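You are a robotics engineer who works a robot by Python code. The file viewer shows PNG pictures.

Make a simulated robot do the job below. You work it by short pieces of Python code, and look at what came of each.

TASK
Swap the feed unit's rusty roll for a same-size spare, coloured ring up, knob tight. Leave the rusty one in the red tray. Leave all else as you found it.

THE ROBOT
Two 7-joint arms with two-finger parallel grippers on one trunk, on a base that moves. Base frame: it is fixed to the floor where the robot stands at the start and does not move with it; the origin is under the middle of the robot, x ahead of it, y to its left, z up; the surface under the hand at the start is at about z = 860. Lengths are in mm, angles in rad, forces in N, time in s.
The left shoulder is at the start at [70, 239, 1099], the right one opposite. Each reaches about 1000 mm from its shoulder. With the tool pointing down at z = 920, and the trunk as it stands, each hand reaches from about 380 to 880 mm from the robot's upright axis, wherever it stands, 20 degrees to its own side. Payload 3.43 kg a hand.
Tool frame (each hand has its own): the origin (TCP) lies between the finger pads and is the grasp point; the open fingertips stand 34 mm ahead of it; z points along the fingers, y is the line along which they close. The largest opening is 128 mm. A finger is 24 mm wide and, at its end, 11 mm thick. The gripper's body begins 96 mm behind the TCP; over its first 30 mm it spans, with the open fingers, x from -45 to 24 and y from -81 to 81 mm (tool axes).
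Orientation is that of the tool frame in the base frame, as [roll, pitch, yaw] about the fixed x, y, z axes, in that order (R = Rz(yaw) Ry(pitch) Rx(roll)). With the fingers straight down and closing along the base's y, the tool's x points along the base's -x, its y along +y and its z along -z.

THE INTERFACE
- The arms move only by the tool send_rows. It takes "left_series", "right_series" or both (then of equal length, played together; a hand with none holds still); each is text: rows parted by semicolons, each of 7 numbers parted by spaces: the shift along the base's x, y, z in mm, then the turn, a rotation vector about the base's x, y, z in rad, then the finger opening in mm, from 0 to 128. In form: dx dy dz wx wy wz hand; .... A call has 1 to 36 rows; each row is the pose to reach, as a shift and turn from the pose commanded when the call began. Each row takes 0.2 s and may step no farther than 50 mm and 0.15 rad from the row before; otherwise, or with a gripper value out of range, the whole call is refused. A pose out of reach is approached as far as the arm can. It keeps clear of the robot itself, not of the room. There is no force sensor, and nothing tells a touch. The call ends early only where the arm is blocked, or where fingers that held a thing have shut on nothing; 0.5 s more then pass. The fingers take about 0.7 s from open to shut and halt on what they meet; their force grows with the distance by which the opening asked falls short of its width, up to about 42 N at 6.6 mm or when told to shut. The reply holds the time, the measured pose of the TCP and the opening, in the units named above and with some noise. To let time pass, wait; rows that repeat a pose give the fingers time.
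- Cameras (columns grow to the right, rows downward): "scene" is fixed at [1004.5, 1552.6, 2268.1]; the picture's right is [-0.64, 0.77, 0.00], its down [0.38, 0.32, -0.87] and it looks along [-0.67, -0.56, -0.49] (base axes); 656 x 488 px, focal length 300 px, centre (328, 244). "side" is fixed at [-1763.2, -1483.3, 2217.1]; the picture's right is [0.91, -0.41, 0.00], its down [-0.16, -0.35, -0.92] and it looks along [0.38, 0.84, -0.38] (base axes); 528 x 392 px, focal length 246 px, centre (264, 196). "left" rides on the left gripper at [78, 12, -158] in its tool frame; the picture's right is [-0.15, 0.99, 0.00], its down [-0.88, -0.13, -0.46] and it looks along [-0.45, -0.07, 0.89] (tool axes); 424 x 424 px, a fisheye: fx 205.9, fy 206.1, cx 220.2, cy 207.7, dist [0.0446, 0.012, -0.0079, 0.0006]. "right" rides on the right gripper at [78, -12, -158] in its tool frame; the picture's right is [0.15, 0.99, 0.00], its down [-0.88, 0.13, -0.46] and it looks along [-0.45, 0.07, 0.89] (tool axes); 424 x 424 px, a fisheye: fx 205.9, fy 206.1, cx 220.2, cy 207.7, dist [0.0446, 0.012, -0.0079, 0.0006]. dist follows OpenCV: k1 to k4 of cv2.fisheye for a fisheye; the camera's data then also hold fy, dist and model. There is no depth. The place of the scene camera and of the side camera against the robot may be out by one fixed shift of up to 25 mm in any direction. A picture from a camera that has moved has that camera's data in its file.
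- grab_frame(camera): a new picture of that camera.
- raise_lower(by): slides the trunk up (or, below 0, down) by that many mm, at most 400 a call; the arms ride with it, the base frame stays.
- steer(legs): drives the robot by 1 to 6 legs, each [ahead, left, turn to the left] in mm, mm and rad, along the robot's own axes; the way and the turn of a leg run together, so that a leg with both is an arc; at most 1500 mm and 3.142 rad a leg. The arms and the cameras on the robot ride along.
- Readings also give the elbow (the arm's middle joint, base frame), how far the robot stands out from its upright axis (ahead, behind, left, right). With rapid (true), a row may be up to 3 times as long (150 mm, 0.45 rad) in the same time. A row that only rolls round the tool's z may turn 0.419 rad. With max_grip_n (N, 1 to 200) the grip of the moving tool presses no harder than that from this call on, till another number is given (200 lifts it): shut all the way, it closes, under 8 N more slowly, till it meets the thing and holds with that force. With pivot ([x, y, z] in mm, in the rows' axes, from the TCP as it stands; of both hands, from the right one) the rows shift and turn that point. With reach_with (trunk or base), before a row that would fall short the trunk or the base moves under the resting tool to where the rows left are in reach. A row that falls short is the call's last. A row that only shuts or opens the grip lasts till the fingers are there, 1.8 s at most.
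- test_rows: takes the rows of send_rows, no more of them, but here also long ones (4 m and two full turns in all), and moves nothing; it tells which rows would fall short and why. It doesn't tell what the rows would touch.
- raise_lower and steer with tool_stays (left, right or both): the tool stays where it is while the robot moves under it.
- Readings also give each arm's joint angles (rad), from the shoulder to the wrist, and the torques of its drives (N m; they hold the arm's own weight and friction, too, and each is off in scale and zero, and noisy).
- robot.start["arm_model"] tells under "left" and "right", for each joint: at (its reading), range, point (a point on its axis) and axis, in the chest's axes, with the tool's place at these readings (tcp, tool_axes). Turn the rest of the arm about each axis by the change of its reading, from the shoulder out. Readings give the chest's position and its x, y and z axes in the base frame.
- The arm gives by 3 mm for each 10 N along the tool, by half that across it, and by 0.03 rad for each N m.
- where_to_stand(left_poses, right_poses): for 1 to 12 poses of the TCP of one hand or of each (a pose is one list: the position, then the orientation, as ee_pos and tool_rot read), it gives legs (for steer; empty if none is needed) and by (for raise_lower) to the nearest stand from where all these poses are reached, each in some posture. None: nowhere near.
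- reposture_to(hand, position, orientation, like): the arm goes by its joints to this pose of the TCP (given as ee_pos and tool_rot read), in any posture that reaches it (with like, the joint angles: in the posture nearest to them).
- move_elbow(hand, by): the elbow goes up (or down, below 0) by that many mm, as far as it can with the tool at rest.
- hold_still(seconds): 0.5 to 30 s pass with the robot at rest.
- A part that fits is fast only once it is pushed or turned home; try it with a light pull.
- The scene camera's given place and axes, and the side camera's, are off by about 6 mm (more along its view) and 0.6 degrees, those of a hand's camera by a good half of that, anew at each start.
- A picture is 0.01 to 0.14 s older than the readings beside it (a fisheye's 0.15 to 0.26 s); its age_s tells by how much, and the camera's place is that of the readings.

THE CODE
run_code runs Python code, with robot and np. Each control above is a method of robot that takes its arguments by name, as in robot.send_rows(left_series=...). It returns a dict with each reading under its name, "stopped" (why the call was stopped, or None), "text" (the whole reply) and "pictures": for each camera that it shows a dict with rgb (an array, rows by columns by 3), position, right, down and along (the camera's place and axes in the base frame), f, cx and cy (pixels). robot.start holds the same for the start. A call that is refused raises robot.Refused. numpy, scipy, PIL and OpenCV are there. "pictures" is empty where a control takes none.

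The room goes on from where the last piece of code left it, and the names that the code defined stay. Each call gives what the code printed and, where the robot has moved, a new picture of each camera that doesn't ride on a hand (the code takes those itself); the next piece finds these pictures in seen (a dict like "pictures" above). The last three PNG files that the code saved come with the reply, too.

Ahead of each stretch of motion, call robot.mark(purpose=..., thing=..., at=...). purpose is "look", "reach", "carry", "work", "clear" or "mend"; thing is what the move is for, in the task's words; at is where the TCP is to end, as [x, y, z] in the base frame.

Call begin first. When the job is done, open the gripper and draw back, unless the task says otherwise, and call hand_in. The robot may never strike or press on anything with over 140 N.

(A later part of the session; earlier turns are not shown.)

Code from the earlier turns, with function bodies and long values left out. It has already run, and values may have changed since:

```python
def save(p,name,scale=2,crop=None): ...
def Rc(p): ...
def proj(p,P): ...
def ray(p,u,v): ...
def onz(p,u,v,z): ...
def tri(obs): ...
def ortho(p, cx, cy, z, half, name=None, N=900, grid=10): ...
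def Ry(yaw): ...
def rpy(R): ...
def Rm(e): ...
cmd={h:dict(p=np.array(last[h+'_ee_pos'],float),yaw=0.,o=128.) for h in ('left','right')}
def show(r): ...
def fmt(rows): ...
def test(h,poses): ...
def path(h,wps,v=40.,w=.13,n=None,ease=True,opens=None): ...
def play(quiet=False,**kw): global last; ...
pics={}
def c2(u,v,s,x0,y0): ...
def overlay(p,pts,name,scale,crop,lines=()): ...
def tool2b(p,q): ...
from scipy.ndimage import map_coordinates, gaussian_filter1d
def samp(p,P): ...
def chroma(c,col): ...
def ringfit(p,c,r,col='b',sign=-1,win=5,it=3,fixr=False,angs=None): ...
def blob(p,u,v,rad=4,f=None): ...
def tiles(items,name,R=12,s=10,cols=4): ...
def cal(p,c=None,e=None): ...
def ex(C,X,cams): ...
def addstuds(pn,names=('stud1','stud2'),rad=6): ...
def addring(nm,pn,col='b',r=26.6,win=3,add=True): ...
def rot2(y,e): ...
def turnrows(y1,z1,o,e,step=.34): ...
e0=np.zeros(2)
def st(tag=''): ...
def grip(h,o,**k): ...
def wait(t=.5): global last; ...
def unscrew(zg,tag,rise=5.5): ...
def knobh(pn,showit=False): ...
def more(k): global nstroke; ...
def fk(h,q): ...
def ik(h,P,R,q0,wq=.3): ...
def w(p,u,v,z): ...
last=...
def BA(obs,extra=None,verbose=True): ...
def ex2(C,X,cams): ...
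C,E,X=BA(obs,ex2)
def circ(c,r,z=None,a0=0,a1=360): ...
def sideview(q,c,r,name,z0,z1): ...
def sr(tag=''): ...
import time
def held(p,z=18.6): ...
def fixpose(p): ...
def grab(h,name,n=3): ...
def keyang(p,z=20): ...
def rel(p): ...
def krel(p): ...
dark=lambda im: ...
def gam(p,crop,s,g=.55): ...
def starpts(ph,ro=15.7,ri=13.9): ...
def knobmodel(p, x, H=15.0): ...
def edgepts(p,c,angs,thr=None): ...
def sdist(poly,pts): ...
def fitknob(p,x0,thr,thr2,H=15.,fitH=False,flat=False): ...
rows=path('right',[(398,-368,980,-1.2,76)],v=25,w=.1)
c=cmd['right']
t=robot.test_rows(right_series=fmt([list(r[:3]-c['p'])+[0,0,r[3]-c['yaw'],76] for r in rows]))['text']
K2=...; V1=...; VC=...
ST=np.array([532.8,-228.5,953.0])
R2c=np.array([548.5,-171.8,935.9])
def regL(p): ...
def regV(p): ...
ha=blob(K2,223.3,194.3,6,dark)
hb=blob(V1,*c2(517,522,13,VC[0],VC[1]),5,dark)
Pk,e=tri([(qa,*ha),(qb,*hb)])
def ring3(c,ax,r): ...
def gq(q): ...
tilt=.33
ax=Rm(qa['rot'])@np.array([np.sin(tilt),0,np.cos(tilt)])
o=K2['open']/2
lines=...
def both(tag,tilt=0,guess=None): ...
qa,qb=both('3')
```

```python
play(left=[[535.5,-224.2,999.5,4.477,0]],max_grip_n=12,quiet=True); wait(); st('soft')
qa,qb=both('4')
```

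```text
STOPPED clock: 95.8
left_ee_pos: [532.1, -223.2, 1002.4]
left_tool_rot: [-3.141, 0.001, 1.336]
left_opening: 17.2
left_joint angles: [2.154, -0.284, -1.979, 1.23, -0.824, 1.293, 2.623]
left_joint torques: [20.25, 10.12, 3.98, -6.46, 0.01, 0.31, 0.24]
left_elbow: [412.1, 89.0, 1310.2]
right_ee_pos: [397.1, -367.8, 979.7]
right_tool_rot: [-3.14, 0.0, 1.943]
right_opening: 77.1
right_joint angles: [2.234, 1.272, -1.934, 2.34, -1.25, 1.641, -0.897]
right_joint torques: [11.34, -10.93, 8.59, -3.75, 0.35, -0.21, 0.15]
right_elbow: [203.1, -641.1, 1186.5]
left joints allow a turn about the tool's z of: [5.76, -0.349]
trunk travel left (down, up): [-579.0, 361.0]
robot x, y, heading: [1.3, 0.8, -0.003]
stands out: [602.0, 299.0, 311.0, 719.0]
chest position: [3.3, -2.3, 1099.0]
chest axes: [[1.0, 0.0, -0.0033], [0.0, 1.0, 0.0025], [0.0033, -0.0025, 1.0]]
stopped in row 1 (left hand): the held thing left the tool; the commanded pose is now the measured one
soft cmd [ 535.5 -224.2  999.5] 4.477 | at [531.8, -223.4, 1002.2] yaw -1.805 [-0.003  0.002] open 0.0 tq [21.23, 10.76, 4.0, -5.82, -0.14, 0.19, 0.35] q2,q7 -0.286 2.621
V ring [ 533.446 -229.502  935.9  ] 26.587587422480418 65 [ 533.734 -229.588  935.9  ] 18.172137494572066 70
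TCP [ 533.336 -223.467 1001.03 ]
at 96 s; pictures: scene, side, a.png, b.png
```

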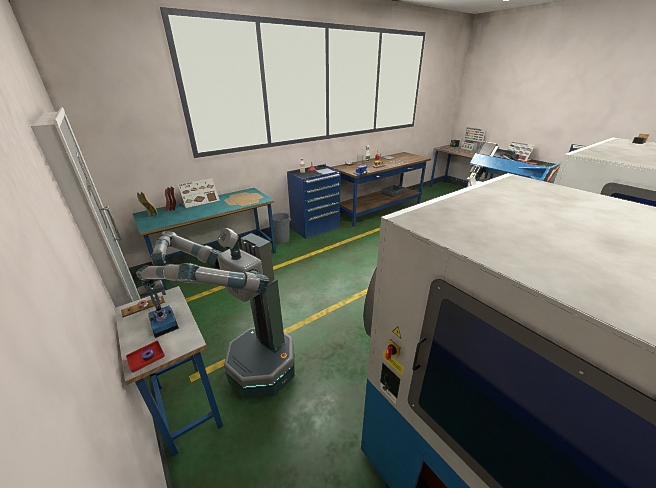

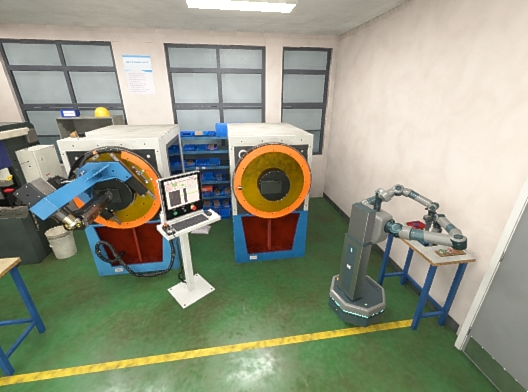

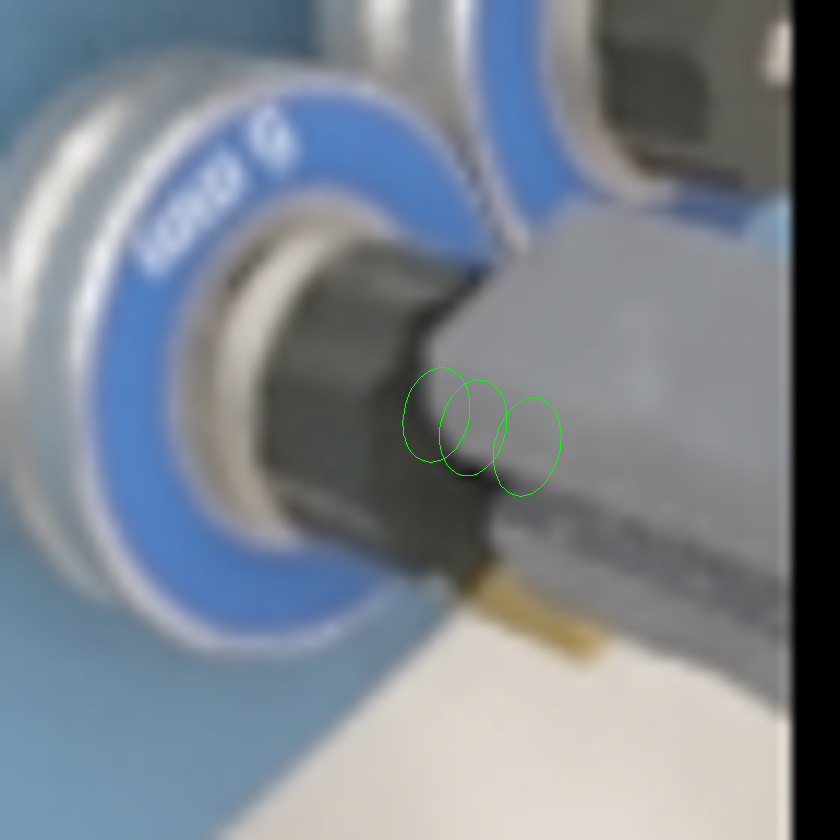

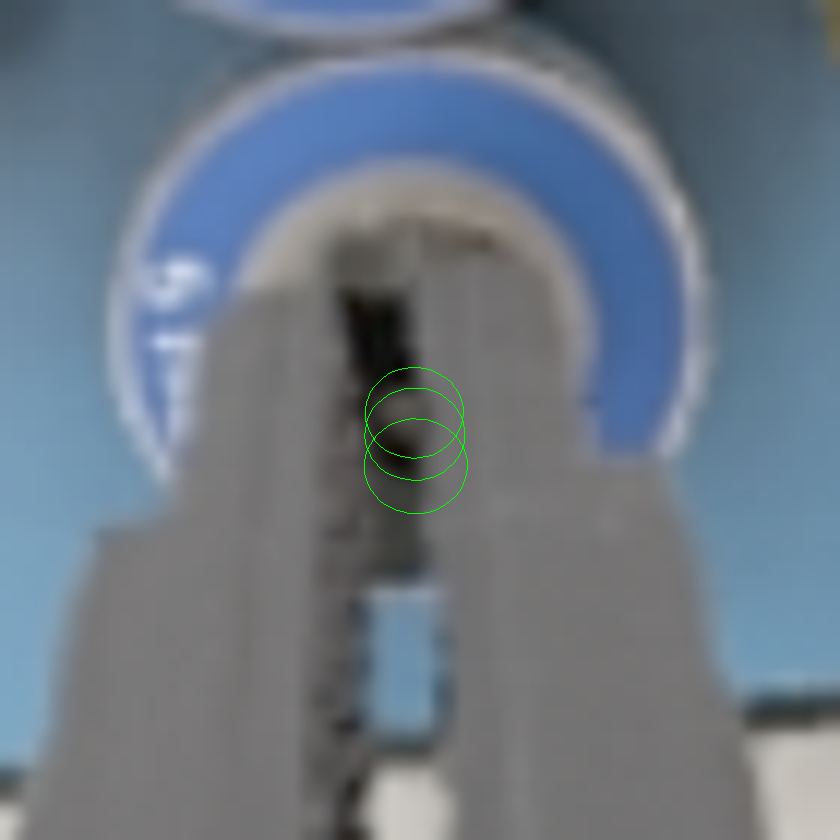

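```python
cmd['left']=dict(p=np.array([532.3,-223.4,1001.8]),yaw=4.477,o=0.); offL=np.zeros(2); S=np.array([532.6,-228.7])
robot.mark(purpose='mend',thing='knob',at=[532.6,-228.7,978])
play(left=[[532.5,-226,1001.5,4.477,42],[*S,1000,4.477,42]],max_grip_n=200,quiet=True); st('open')
qa,qb=both('5'); print(last['left_opening'],knobh('K5'))
ha=blob(qa,*proj(qa,[*ST[:2],960]),6,dark); hb=blob(qb,*proj(qb,[*ST[:2],960]),4,dark); print(tri([(qa,*ha),(qb,*hb)]))
```

```text
open cmd [ 532.6 -228.7 1000. ] 4.477 | at [533.8, -228.2, 1001.0] yaw -1.805 [-0.002  0.   ] open 42.4 tq [20.4, 10.17, 4.16, -6.22, -0.03, 0.26, 0.35] q2,q7 -0.298 2.618
V ring [ 533.507 -229.589  935.9  ] 26.603169276930952 66 [ 533.745 -229.694  935.9  ] 18.169638320905385 65
TCP [ 534.388 -226.38  1000.582]
42.4 (np.float64(958.7), np.float64(-9.8), array([ 532.8, -230.3,  935.9]))
(array([ 532.805, -229.365,  961.078]), [0.31, 0.31])
at 97 s; pictures: scene, side, a.png, b.png
```

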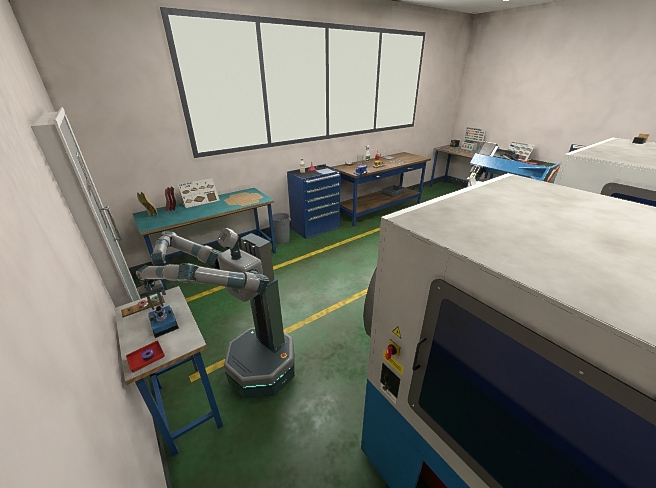

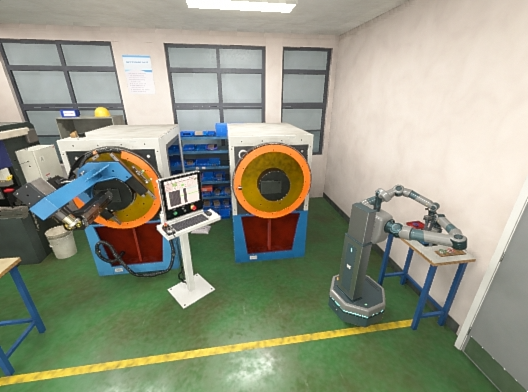

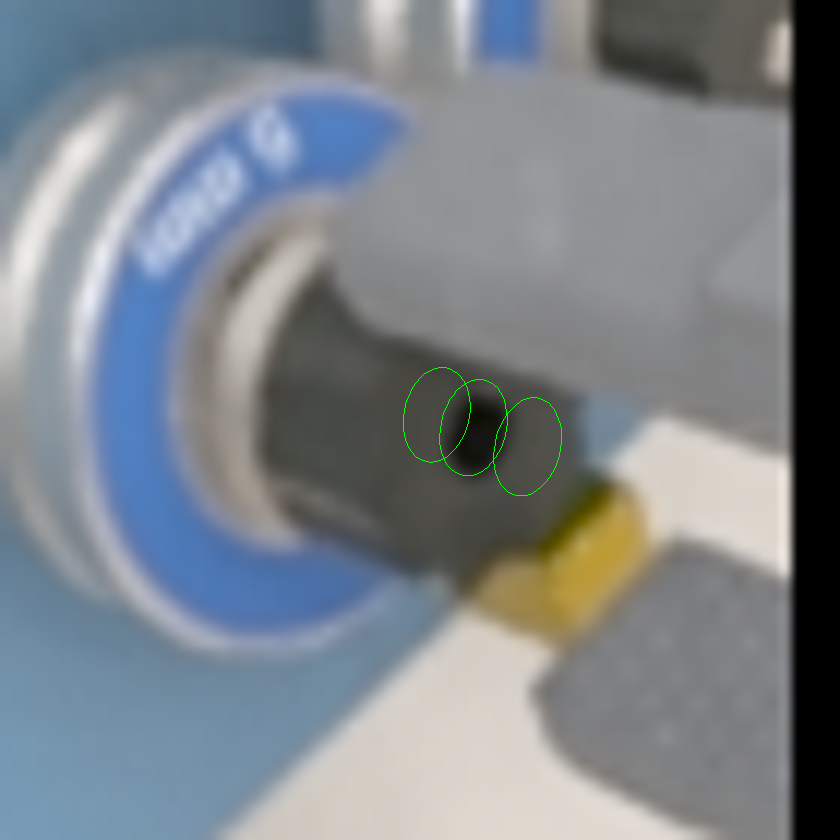

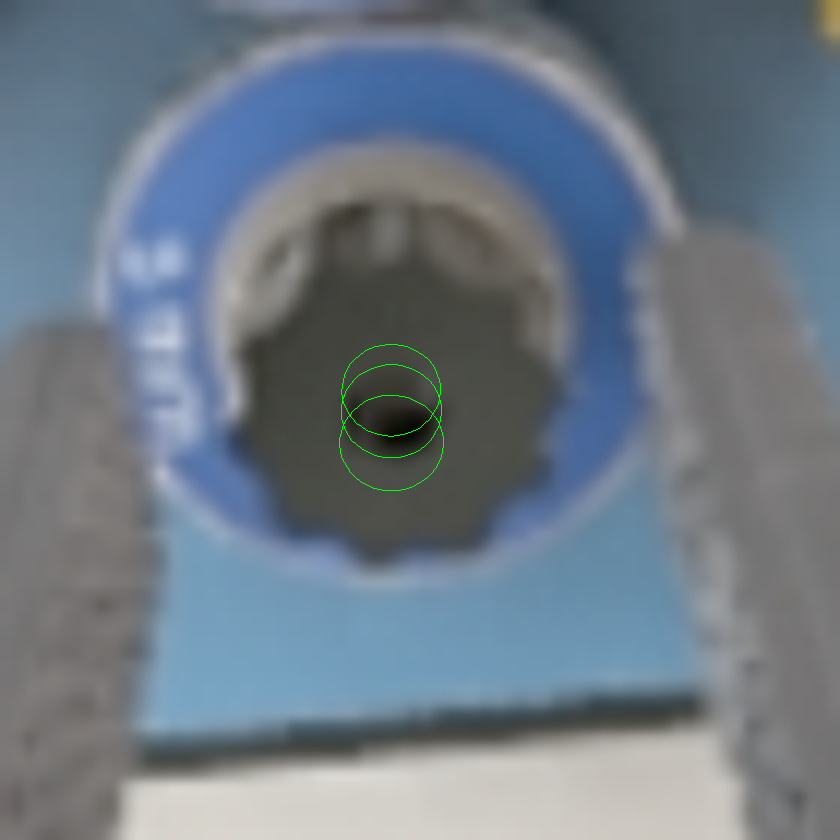

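```python
S=np.array([531.8,-230.3]); Y0=4.19
robot.mark(purpose='reach',thing='knob',at=[533,-229,977])
ll=[[532.2,-229.5,996,4.38,42],[*S,988,4.26,42],[*S,980,Y0,42],[*S,976,Y0,42]]
play(left=ll,right=path('right',[(372,-402,1010,-1.2,76)],n=4),quiet=True); st('round')
time.sleep(.3); K6=grab('left','K6'); print(krel(K6),knobh('K6')); print([ (k,krel(pics[k])[0]) for k in('L9','L11','L13','L14b')])
save(K6,'l.png',7,(150,130,290,260))
```

```text
round cmd [ 531.8 -230.3  976. ] 4.190 | at [534.6, -229.8, 975.9] yaw -2.096 [-0.002 -0.002] open 42.4 tq [21.62, 9.12, 4.61, -5.36, -0.05, 0.24, 0.32] q2,q7 -0.291 2.37
(array([-14.81 , -57.298]), array([ 534.725, -228.962,  976.076])) (np.float64(958.64), np.float64(-11.2), array([ 533.9, -228.6,  935.9]))
[('L9', array([-15.034, -56.903])), ('L11', array([-14.535, -57.342])), ('L13', array([-15.157, -56.573])), ('L14b', array([-14.426, -57.028]))]
at 99 s; pictures: scene, side, l.png
```

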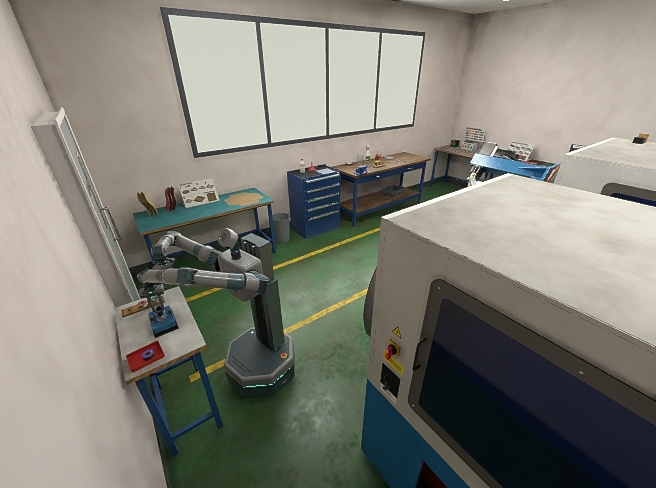

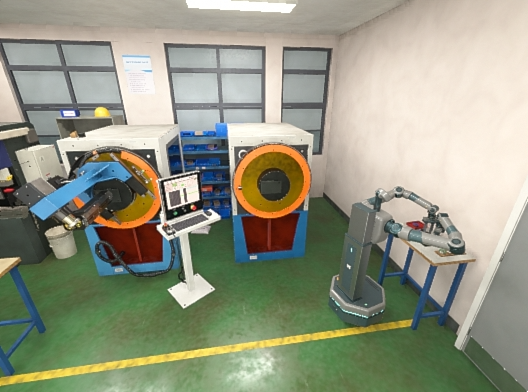

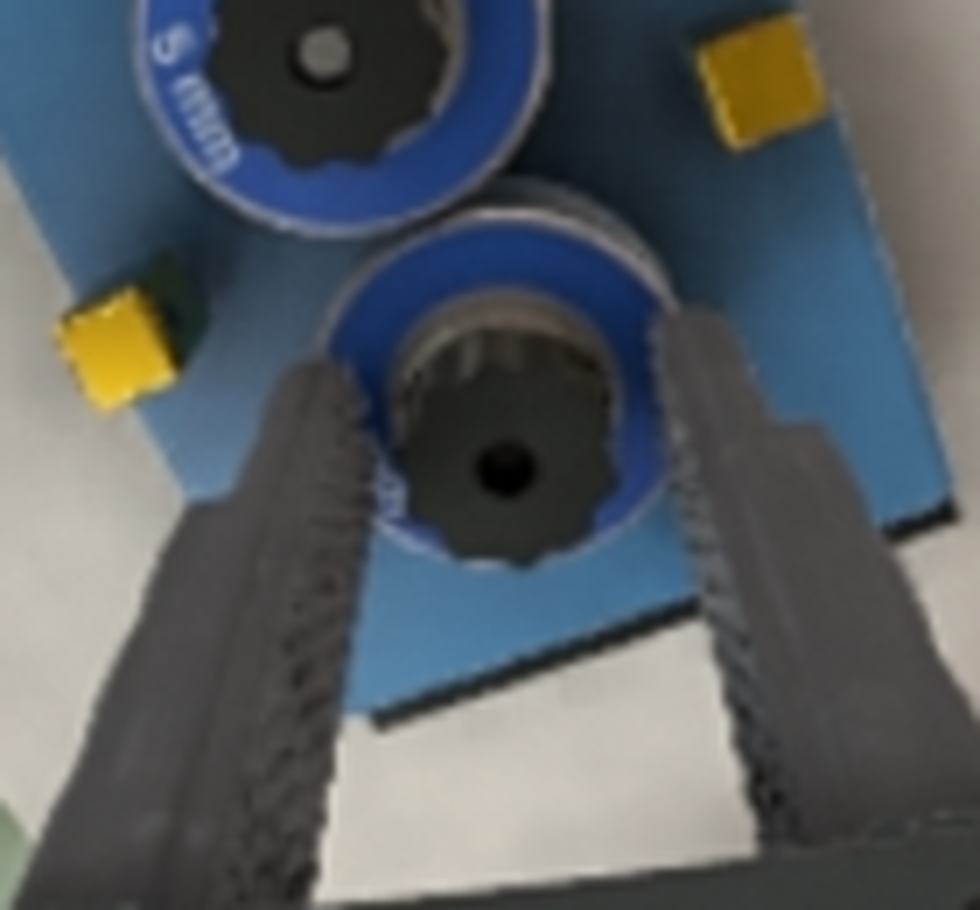

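```python
S=np.array([531.4,-230.0])
robot.mark(purpose='work',thing='knob',at=[533,-229,975])
grip('left',0); st('grip')
if last['left_opening']>33: wait(); st('grip')
rows=np.array(turnrows(-1.178,972.8,0,e0)); rows[:,2]=np.linspace(974.3,972.8,len(rows))
play(left=rows,quiet=True); st('end'); turned=Y0+1.178
time.sleep(.3); T1=grab('left','T1'); print(knobh('T1'),krel(T1)); save(T1,'l.png',7,(150,130,290,260))
```

```text
grip cmd [ 531.8 -230.3  976. ] 4.190 | at [534.2, -229.5, 975.9] yaw -2.096 [-0.003  0.   ] open 30.5 tq [21.9, 9.95, 4.8, -5.75, -0.36, -0.29, 0.34] q2,q7 -0.291 2.37
end cmd [ 531.4 -230.   972.8] -1.178 | at [533.4, -229.4, 975.0] yaw -1.170 [0.001 0.   ] open 30.5 tq [19.29, 2.91, 4.67, -1.14, 0.2, 0.36, 0.24] q2,q7 -0.241 -2.82
(np.float64(957.0), np.float64(2.0), array([ 532.8, -228.7,  935.9])) (array([-15.909, -56.529]), array([ 532.408, -228.338,  974.465]))
at 104 s; pictures: scene, side, l.png
```

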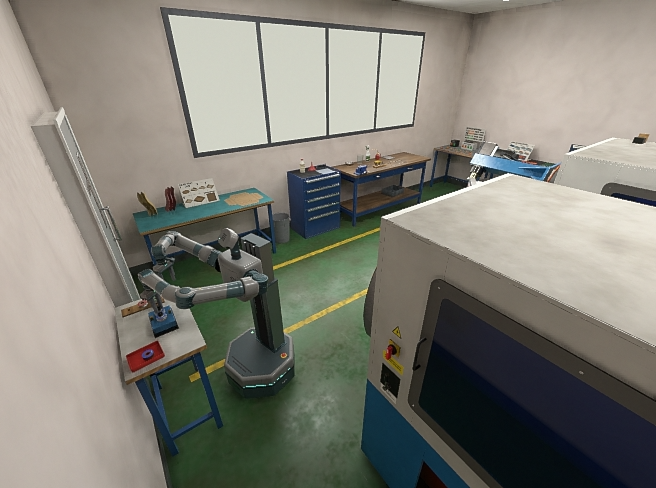

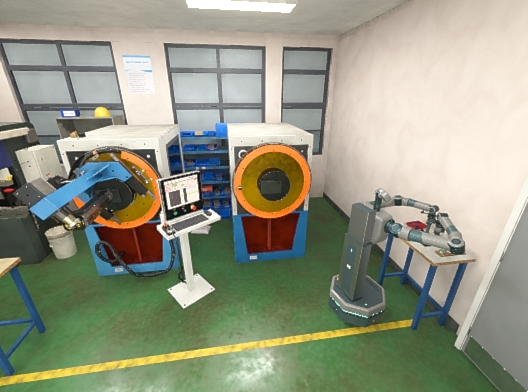

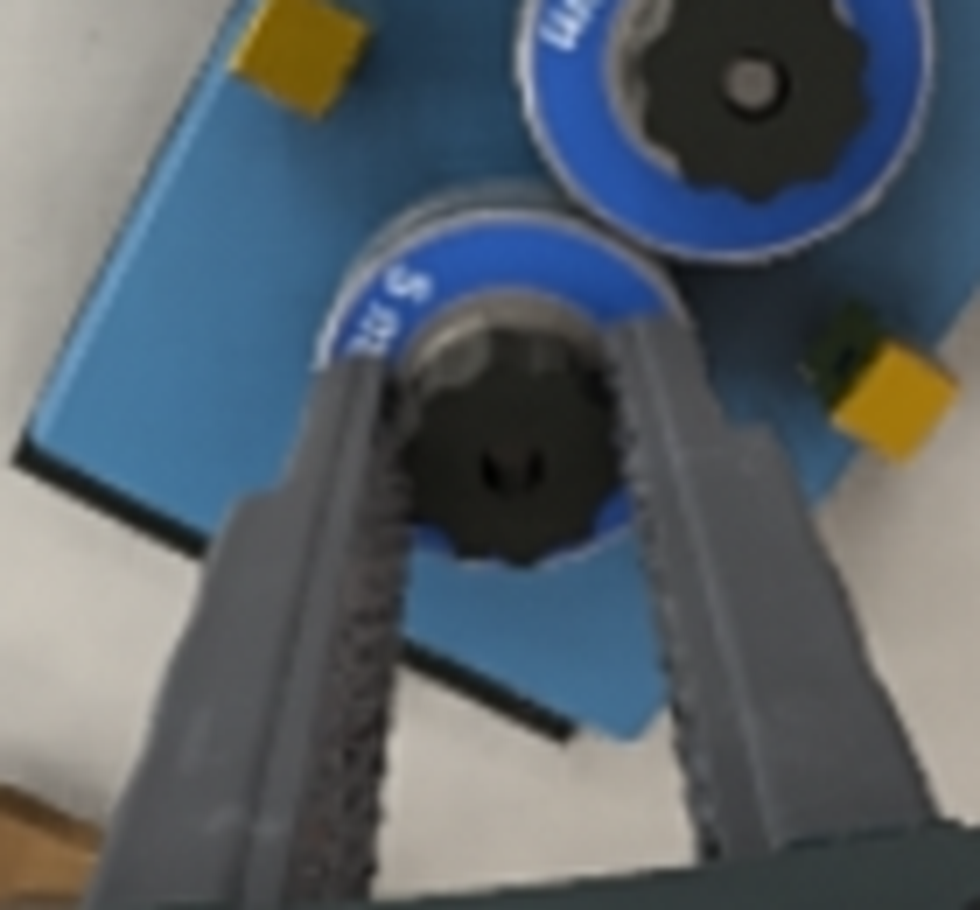

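```python
print('tight ref',knobh('L3'),knobh('L4'),'after 0.9',knobh('L9'),'after 1.8',knobh('L12o'),'2.7',knobh('L14o'),'3.6',knobh('U5o'))
def rewind(zg,tag):
    play(left=[[*S,zg,cmd['left']['yaw'],40]],quiet=True)
    if last['left_opening']<36: wait()
    assert last['left_opening']>36
    play(left=turnrows(4.477,zg,40,e0,.4),quiet=True); st('back'); p=grab('left',tag+'o',2); print('   ',krel(p)[0],knobh(tag+'o'))
    grip('left',0)
    if last['left_opening']>33: wait()
    st('grip'); assert 28<last['left_opening']<33
for tag in('T2','T3'):
    robot.mark(purpose='work',thing='knob',at=[533,-229,974])
    rewind(975.3,tag)
    rows=np.array(turnrows(-1.178,973,0,e0)); rows[:,2]=np.linspace(974.8,973,len(rows))
    play(left=rows,quiet=True); st('end'); turned+=5.655
    p=grab('left',tag); hh=knobh(tag); print(turned/2/np.pi,hh,krel(p)); save(p,'l.png',7,(150,130,290,260))
    if last['stopped'] or hh[0]<955.3 or last['left_joint torques'][6]<.1: break
```

```text
tight ref (np.float64(953.72), np.float64(3.4), array([ 533.1, -228.1,  935.9])) (np.float64(953.62), np.float64(3.2), array([ 533.3, -228.4,  935.9])) after 0.9 (np.float64(954.94), np.float64(2.4), array([ 532.1, -229.9,  935.9])) after 1.8 (np.float64(955.98), np.float64(-0.2), array([ 533.4, -230. ,  935.9])) 2.7 (np.float64(958.0), np.float64(-1.4), array([ 534.5, -230.2,  935.9])) 3.6 (np.float64(958.06), np.float64(0.7), array([ 531.9, -229.6,  935.9]))
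back cmd [ 531.4 -230.   975.3] 4.477 | at [532.6, -228.9, 974.8] yaw -1.800 [-0.002 -0.003] open 40.4 tq [21.48, 9.29, 4.2, -5.83, 0.01, 0.33, 0.32] q2,q7 -0.297 2.653
    [-15.67  -56.814] (np.float64(957.87), np.float64(8.8), array([ 531.8, -230. ,  935.9]))
grip cmd [ 531.4 -230.   975.3] 4.477 | at [532.5, -227.2, 976.3] yaw -1.800 [-0.001 -0.003] open 30.1 tq [21.06, 9.58, 4.54, -4.48, 0.42, 0.63, 0.31] q2,q7 -0.297 2.655
end cmd [ 531.4 -230.   973. ] -1.178 | at [533.0, -229.5, 974.7] yaw -1.177 [-0.    -0.006] open 30.1 tq [21.18, 2.53, 6.58, -1.28, 0.35, -0.26, 0.26] q2,q7 -0.241 -2.824
1.7543649377019623 (np.float64(956.99), np.float64(2.7), array([ 534.7, -229.7,  935.9])) (array([-16.104, -56.484]), array([ 534.083, -229.26 ,  975.007]))
back cmd [ 531.4 -230.   975.3] 4.477 | at [533.0, -229.9, 974.8] yaw -1.802 [ 0.001 -0.004] open 39.8 tq [21.57, 10.59, 4.18, -5.34, -0.08, 0.2, 0.35] q2,q7 -0.298 2.653
    [-15.399 -58.213] (np.float64(956.86), np.float64(7.8), array([ 531.9, -229.6,  935.9]))
grip cmd [ 531.4 -230.   975.3] 4.477 | at [533.4, -229.5, 974.7] yaw -1.802 [ 0.001 -0.004] open 29.6 tq [20.64, 8.9, 4.63, -4.89, 0.4, 0.58, 0.26] q2,q7 -0.298 2.653
end cmd [ 531.4 -230.   973. ] -1.178 | at [533.6, -229.9, 972.4] yaw -1.178 [ 0.001 -0.002] open 29.6 tq [20.87, 3.06, 6.24, -0.68, 0.56, 0.45, 0.25] q2,q7 -0.243 -2.826
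2.6543861408866305 (np.float64(955.35), np.float64(3.5), array([ 534.5, -229.5,  935.9])) (array([-15.548, -57.222]), array([ 534.488, -229.813,  973.587]))
at 123 s; pictures: scene, side, l.png
```

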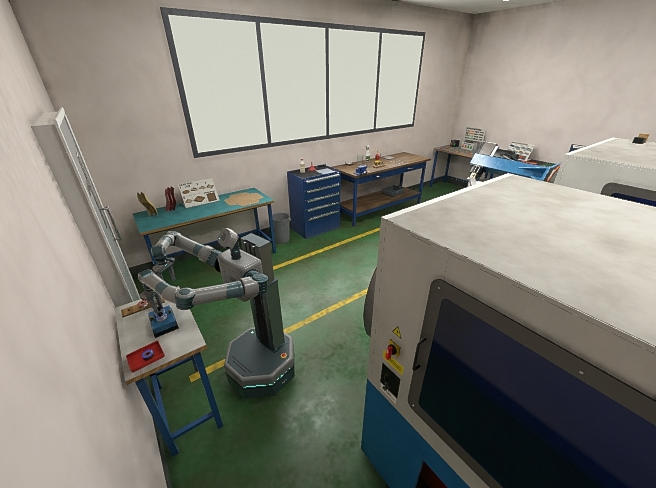

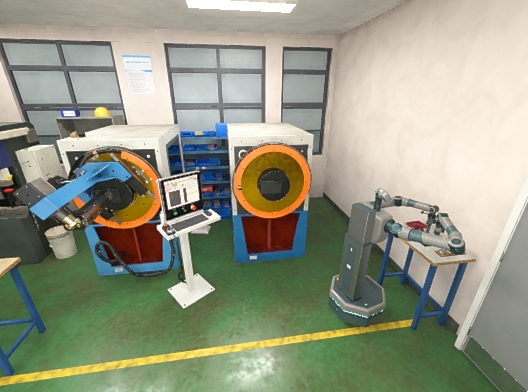

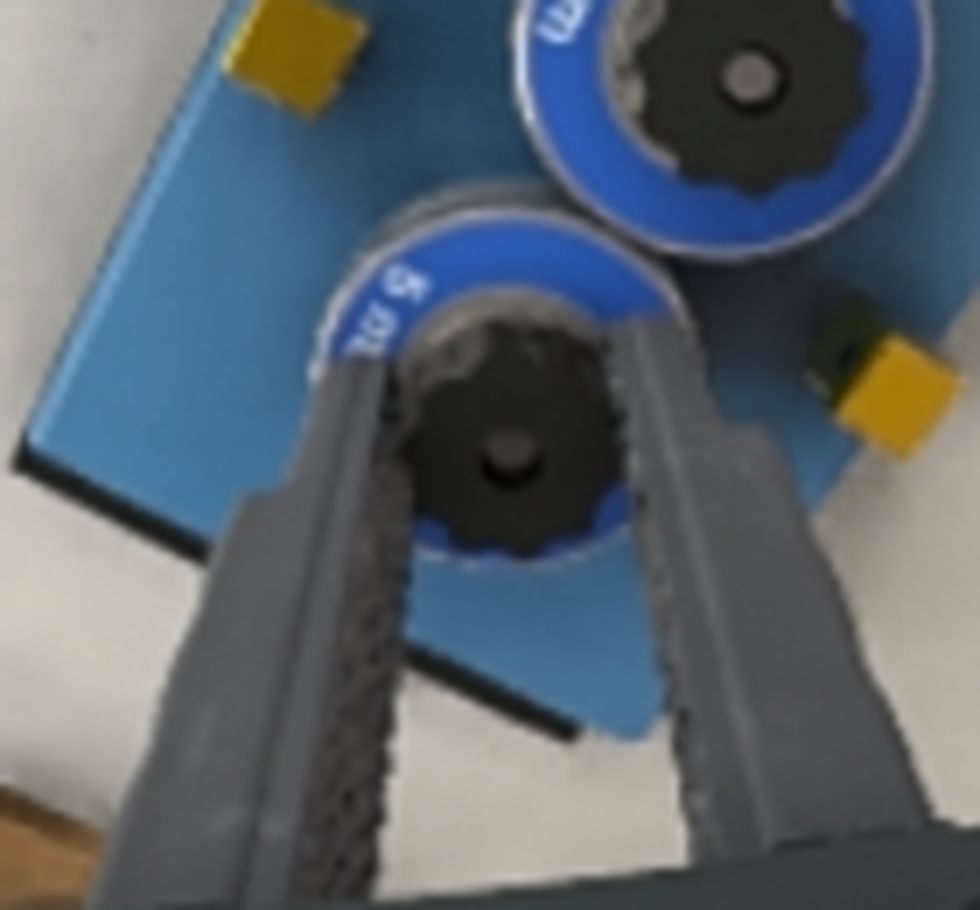

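```python
robot.mark(purpose='work',thing='knob',at=[533,-229,974])
rewind(975.8,'T4')
def tq(): return .26-last['left_joint torques'][6]
for y1,z1 in((1.6,974.2),(.1,973.8),(-1.178,973.5)):
    y0=cmd['left']['yaw']; play(left=turnrows(y1,z1,0,e0),quiet=True); st('on'); turned+=y0-y1
    if last['stopped'] or tq()>.15: break
time.sleep(.3); p=grab('left','T4'); print(turned/2/np.pi,knobh('T4'),krel(p),tq()); save(p,'l.png',7,(150,130,290,260))
```

```text
back cmd [ 531.4 -230.   975.8] 4.477 | at [533.7, -230.3, 975.6] yaw -1.805 [-0.003 -0.002] open 39.5 tq [21.75, 9.24, 4.28, -5.78, 0.05, 0.28, 0.34] q2,q7 -0.297 2.656
    [-15.436 -58.019] (np.float64(956.18), np.float64(8.7), array([ 533.2, -229.6,  935.9]))
grip cmd [ 531.4 -230.   975.8] 4.477 | at [533.2, -229.9, 975.1] yaw -1.803 [-0.003 -0.002] open 29.6 tq [20.8, 10.12, 4.14, -4.73, 0.06, 0.41, 0.32] q2,q7 -0.297 2.658
on cmd [ 531.4 -230.   974.2] 1.600 | at [534.2, -228.4, 975.5] yaw 1.602 [0.001 0.003] open 29.6 tq [21.46, 5.45, 6.92, -2.83, 0.06, -0.48, 0.24] q2,q7 -0.243 -0.077
on cmd [ 531.4 -230.   973.8] 0.100 | at [533.4, -228.9, 975.3] yaw 0.101 [0.006 0.002] open 29.6 tq [21.42, 2.64, 6.32, -0.94, 0.8, 0.09, 0.24] q2,q7 -0.241 -1.553
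on cmd [ 531.4 -230.   973.5] -1.178 | at [532.5, -230.9, 974.2] yaw -1.179 [ 0.001 -0.009] open 29.8 tq [21.25, 3.78, 6.12, -0.34, 0.83, 0.84, 0.26] q2,q7 -0.241 -2.822
3.554407344071299 (np.float64(954.21), np.float64(2.6), array([ 533.6, -229.6,  935.9])) (array([-15.558, -57.512]), array([ 533.488, -230.157,  973.955])) 0.0
at 134 s; pictures: scene, side, l.png
```

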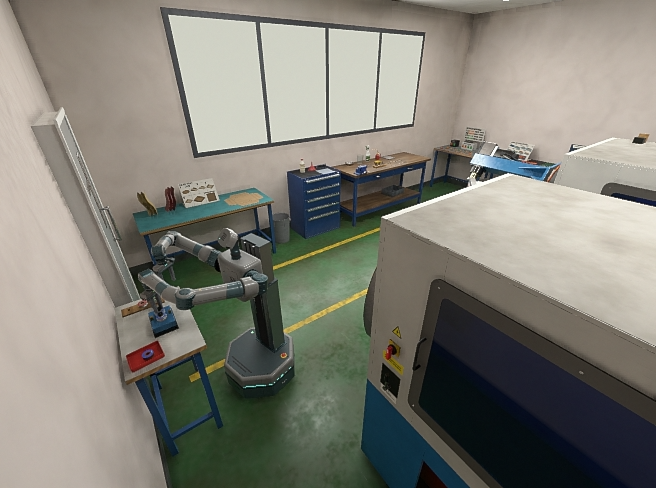

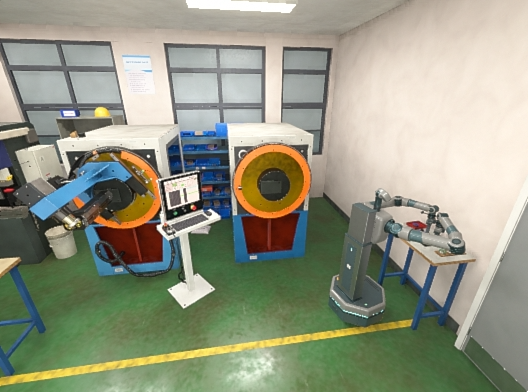

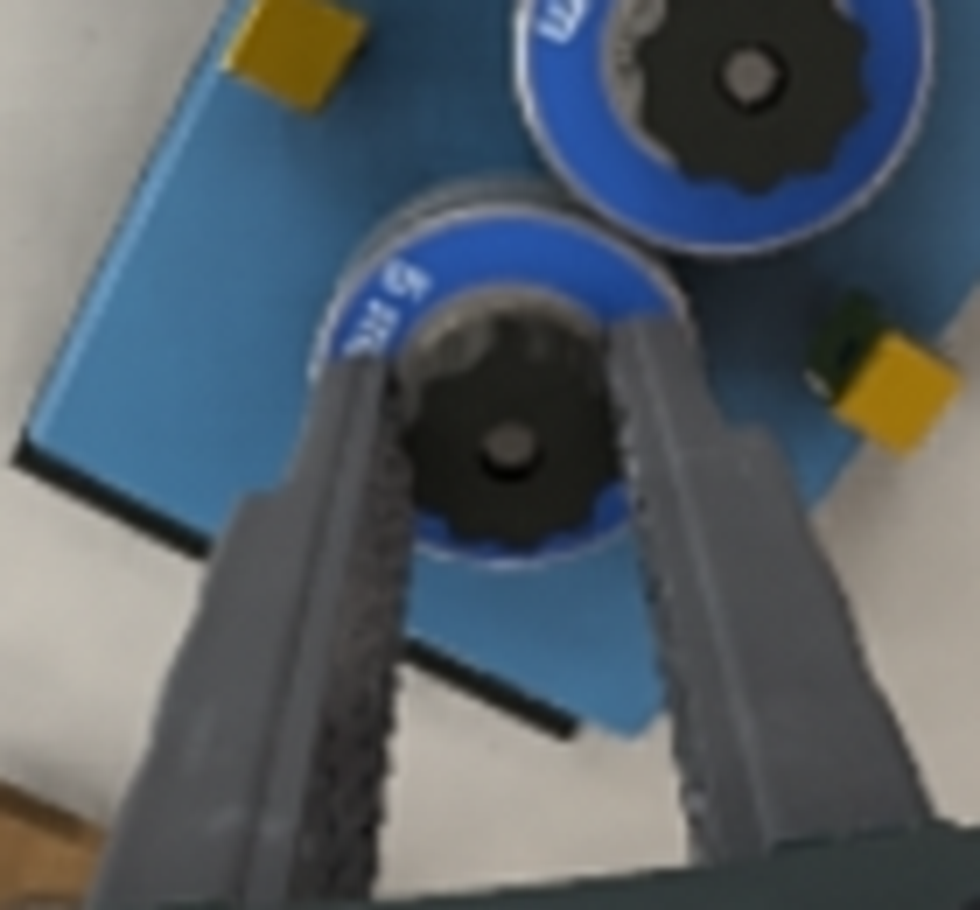

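```python
robot.mark(purpose='work',thing='knob',at=[533,-229,974])
S=np.array([531.4,-229.6])
rewind(975.5,'T5')
def step(d,z=None):
    global turned
    c=cmd['left']; z=c['p'][2] if z is None else z; n=int(np.ceil(d/.31))
    play(left=[[*c['p'][:2],c['p'][2]+(z-c['p'][2])*(i+1)/n,c['yaw']-d*(i+1)/n,0] for i in range(n)],quiet=True); turned+=d
    R=Rm(last['left_tool_rot']); lag=(np.arctan2(-R[0,1],R[1,1])-cmd['left']['yaw']+np.pi)%(2*np.pi)-np.pi
    print('turns %.2f yaw %.2f lag %.3f tq %.2f open'%(turned/2/np.pi,cmd['left']['yaw'],lag,tq()),last['left_opening'],last['left_ee_pos'],last['clock']); return lag
step(.9,974.5)
while tq()<.12 and not last['stopped'] and cmd['left']['yaw']>-.7 and last['left_opening']<30.8:
    step(.45,max(973.5,cmd['left']['p'][2]-.1))
time.sleep(.3); p=grab('left','T5'); save(p,'l.png',7,(150,130,290,260))
```

```text
back cmd [ 531.4 -229.6  975.5] 4.477 | at [532.8, -228.8, 974.7] yaw -1.805 [-0.004 -0.002] open 39.4 tq [21.71, 9.24, 4.54, -5.8, 0.04, 0.28, 0.33] q2,q7 -0.293 2.66
    [-15.327 -57.376] (np.float64(954.13), np.float64(8.8), array([ 532.6, -227.9,  935.9]))
grip cmd [ 531.4 -229.6  975.5] 4.477 | at [532.8, -229.3, 974.8] yaw -1.804 [-0.002 -0.001] open 30.6 tq [20.95, 9.04, 4.57, -4.78, 0.11, -0.01, 0.36] q2,q7 -0.295 2.658
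turns 3.70 yaw 3.58 lag 0.001 tq 0.02 open 30.6 [532.7, -229.3, 974.6] 139.7
turns 3.77 yaw 3.13 lag -0.001 tq 0.01 open 30.6 [532.6, -229.2, 974.5] 140.7
turns 3.84 yaw 2.68 lag 0.005 tq 0.05 open 30.6 [532.6, -229.1, 974.5] 141.7
turns 3.91 yaw 2.23 lag 0.002 tq 0.01 open 30.6 [532.7, -229.0, 974.4] 142.8
turns 3.98 yaw 1.78 lag 0.004 tq 0.02 open 30.6 [532.8, -229.1, 974.3] 143.8
turns 4.06 yaw 1.33 lag 0.015 tq 0.41 open 30.6 [533.7, -230.1, 974.1] 144.8
at 145 s; pictures: scene, side, l.png
```

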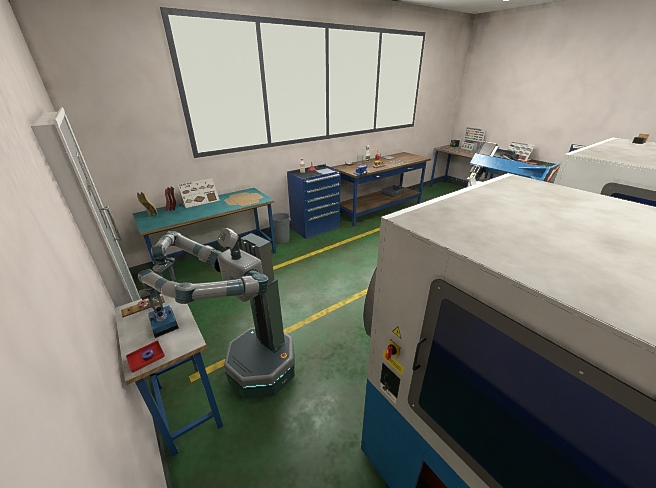

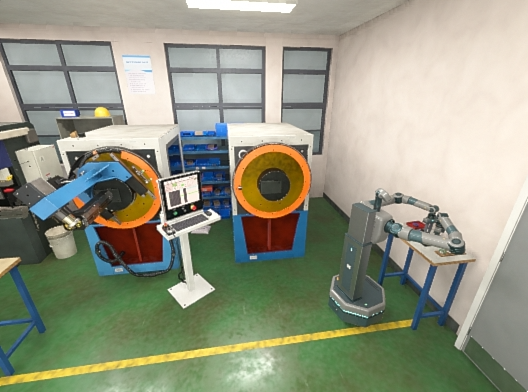

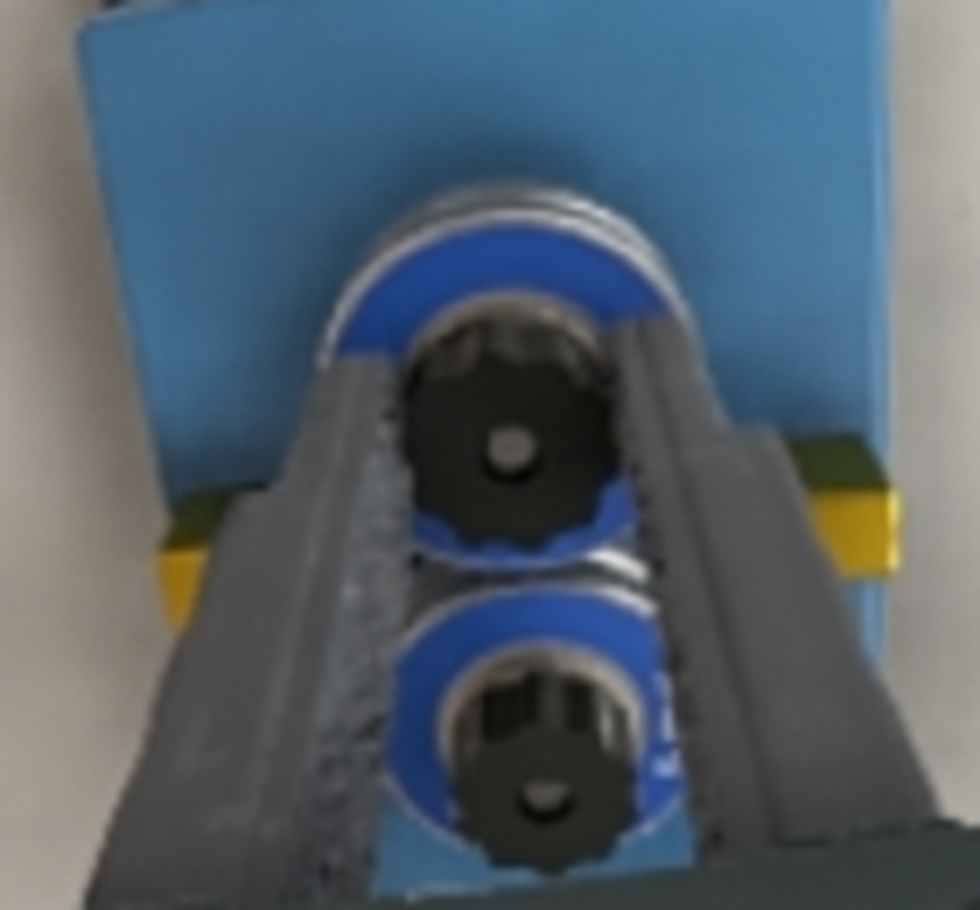

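```python
def phase(p):
    q=cal(p); c=tool2b(p,(0,0,p['ee'][2]-954.5)); uv=blob(q,*proj(q,c),6); c=onz(q,*uv,953); c[2]=954.5
    yaw=p['cmd']['yaw']; a=yaw+np.radians(np.linspace(-55,45,101)); U=np.stack([np.cos(a),np.sin(a),0*a],1); rr=np.linspace(10,20,101)
    v=samp(q,c+U[:,None]*rr[None,:,None]).max(-1); r=rr[gaussian_filter1d(np.minimum(v,95),4,axis=1,order=1).argmax(1)]
    k=np.linalg.lstsq(np.stack([a*0+1,np.cos(a),np.sin(a),np.cos(10*(a-yaw)),np.sin(10*(a-yaw))],1),r,rcond=None)[0]
    return round(np.arctan2(k[4],k[3])/10,3)
print(phase(pics['T5'])); hist=[tq()]
for i in range(4):
    step(.12); time.sleep(.25); p=grab('left','T6',2); hist.append(tq()); print('   knob vs fingers',phase(p))
    if last['stopped'] or hist[-1]>1.0 or hist[-1]<hist[-2]+.04: break
save(p,'l.png',7,(150,130,290,260))
```

```text
0.087
turns 4.07 yaw 1.21 lag 0.012 tq 0.24 open 30.5 [533.6, -230.4, 974.0] 145.5
   knob vs fingers 0.194
at 146 s; pictures: scene, side, l.png
```

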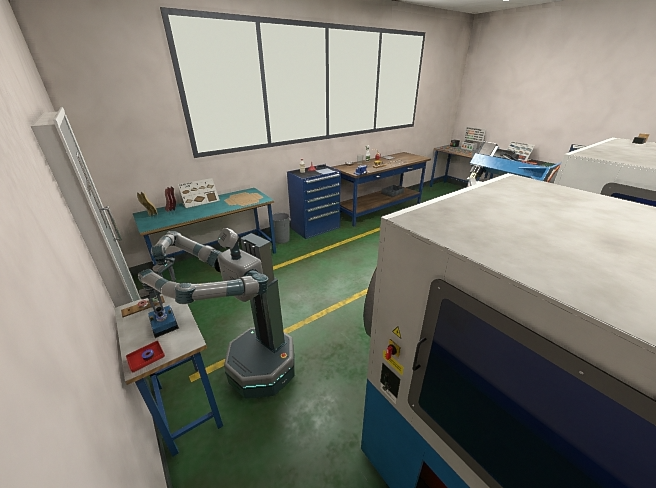

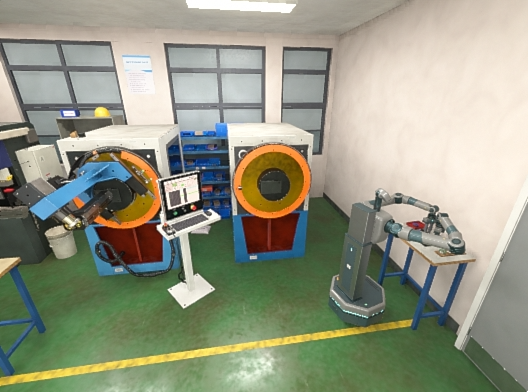

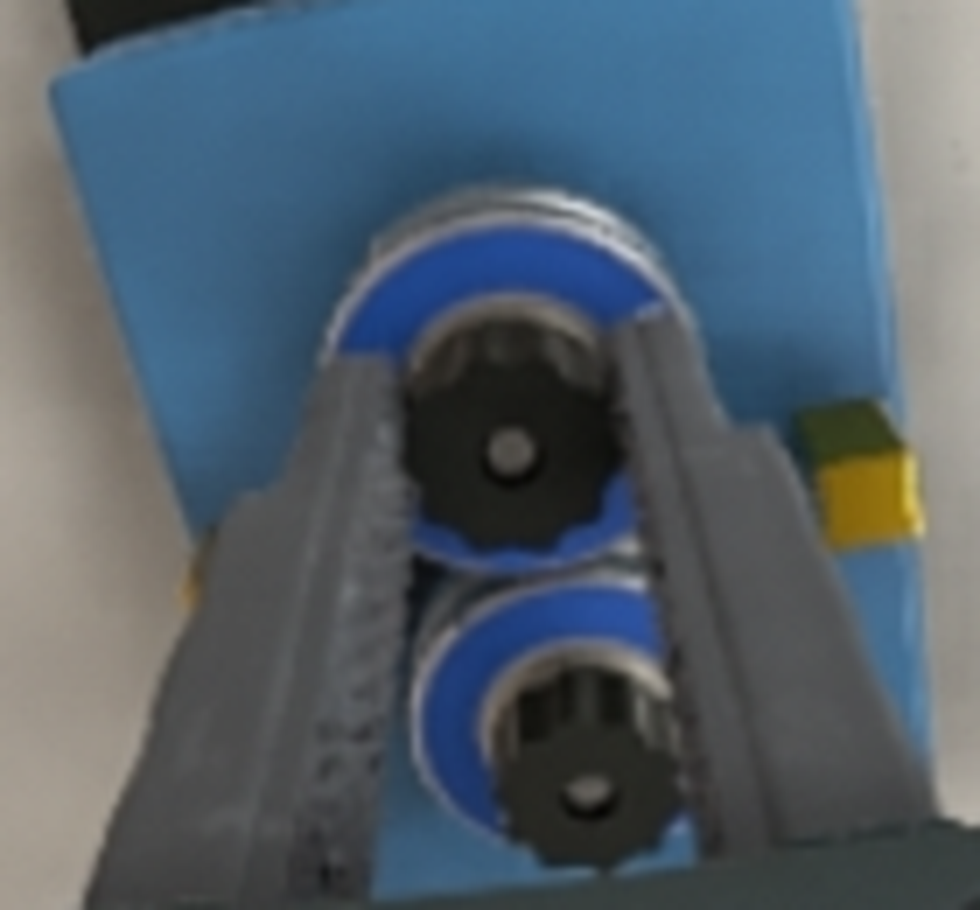

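```python
def absph(p):
    R=Rm(p['rot']); return (phase(p)+p['cmd']['yaw'])%(np.pi/5)
c=cmd['left']
play(left=[[*c['p'],c['yaw']-d,0] for d in(.14,.42)],max_grip_n=200,quiet=True); st('firm'); print(tq())
time.sleep(.3); p=grab('left','T7',4); print([round(absph(pics[k]),3) for k in('T5','T6','T7')],[phase(pics[k]) for k in('L4','L5','T4','T5o','T5','T6','T7')])
save(p,'l.png',7,(150,130,290,260))
```

```text
firm cmd [ 531.4 -229.6  974. ] 0.787 | at [533.5, -230.4, 973.8] yaw 0.809 [0.004 0.005] open 29.9 tq [22.07, 4.95, 6.54, -0.93, 0.28, 0.39, -0.41] q2,q7 -0.243 -0.85
0.6699999999999999
[np.float64(0.157), np.float64(0.144), np.float64(0.01)] [np.float64(-0.043), np.float64(-0.05), np.float64(0.006), np.float64(0.015), np.float64(0.087), np.float64(0.194), np.float64(-0.149)]
at 147 s; pictures: scene, side, l.png
```

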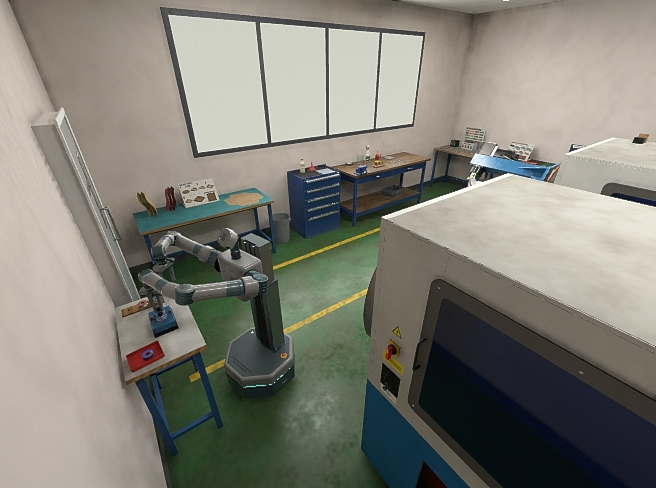

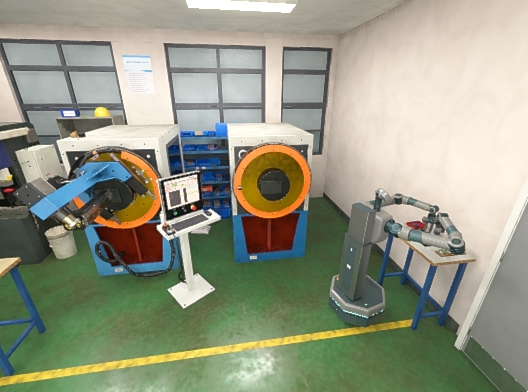

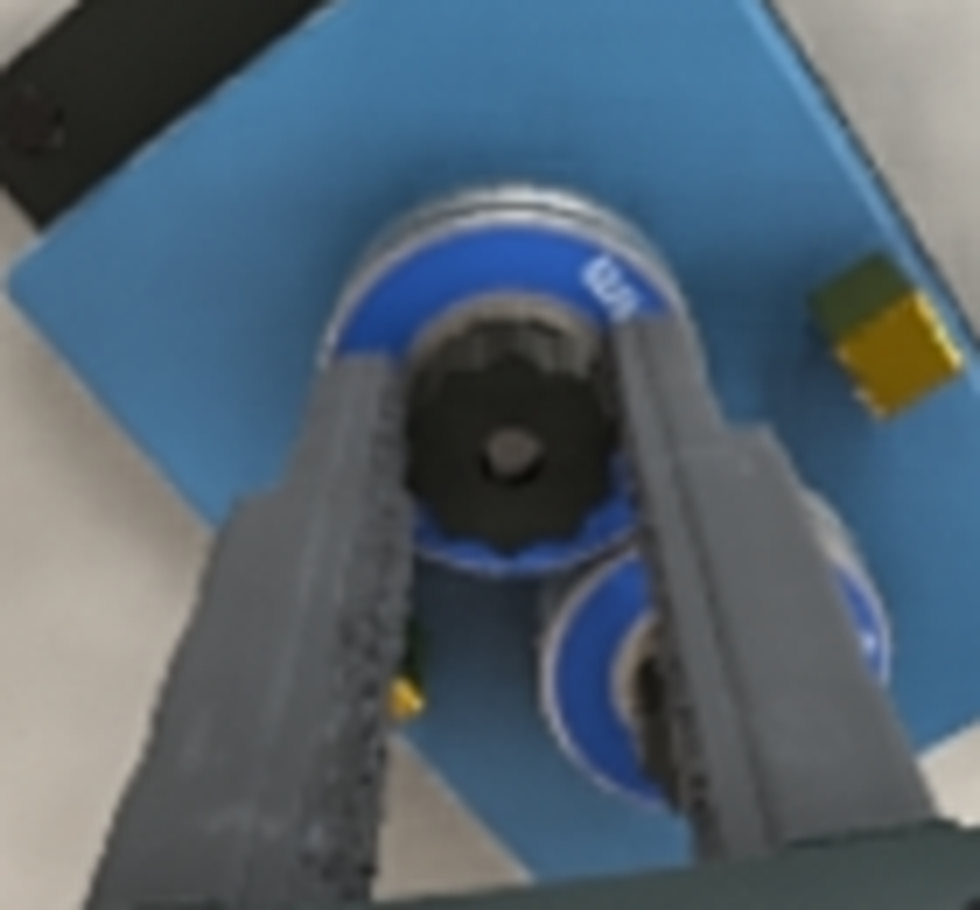

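```python
for i in range(2):
    t0=tq(); step(.14); time.sleep(.3); p=grab('left','T8',4); print(round(absph(p),3),phase(p))
    if tq()>.9 or tq()<t0+.08: break
```

```text
turns 4.10 yaw 0.65 lag 0.018 tq 0.43 open 30.5 [533.7, -230.2, 973.8] 147.3
0.619 -0.028
at 147 s; pictures: scene, side
```

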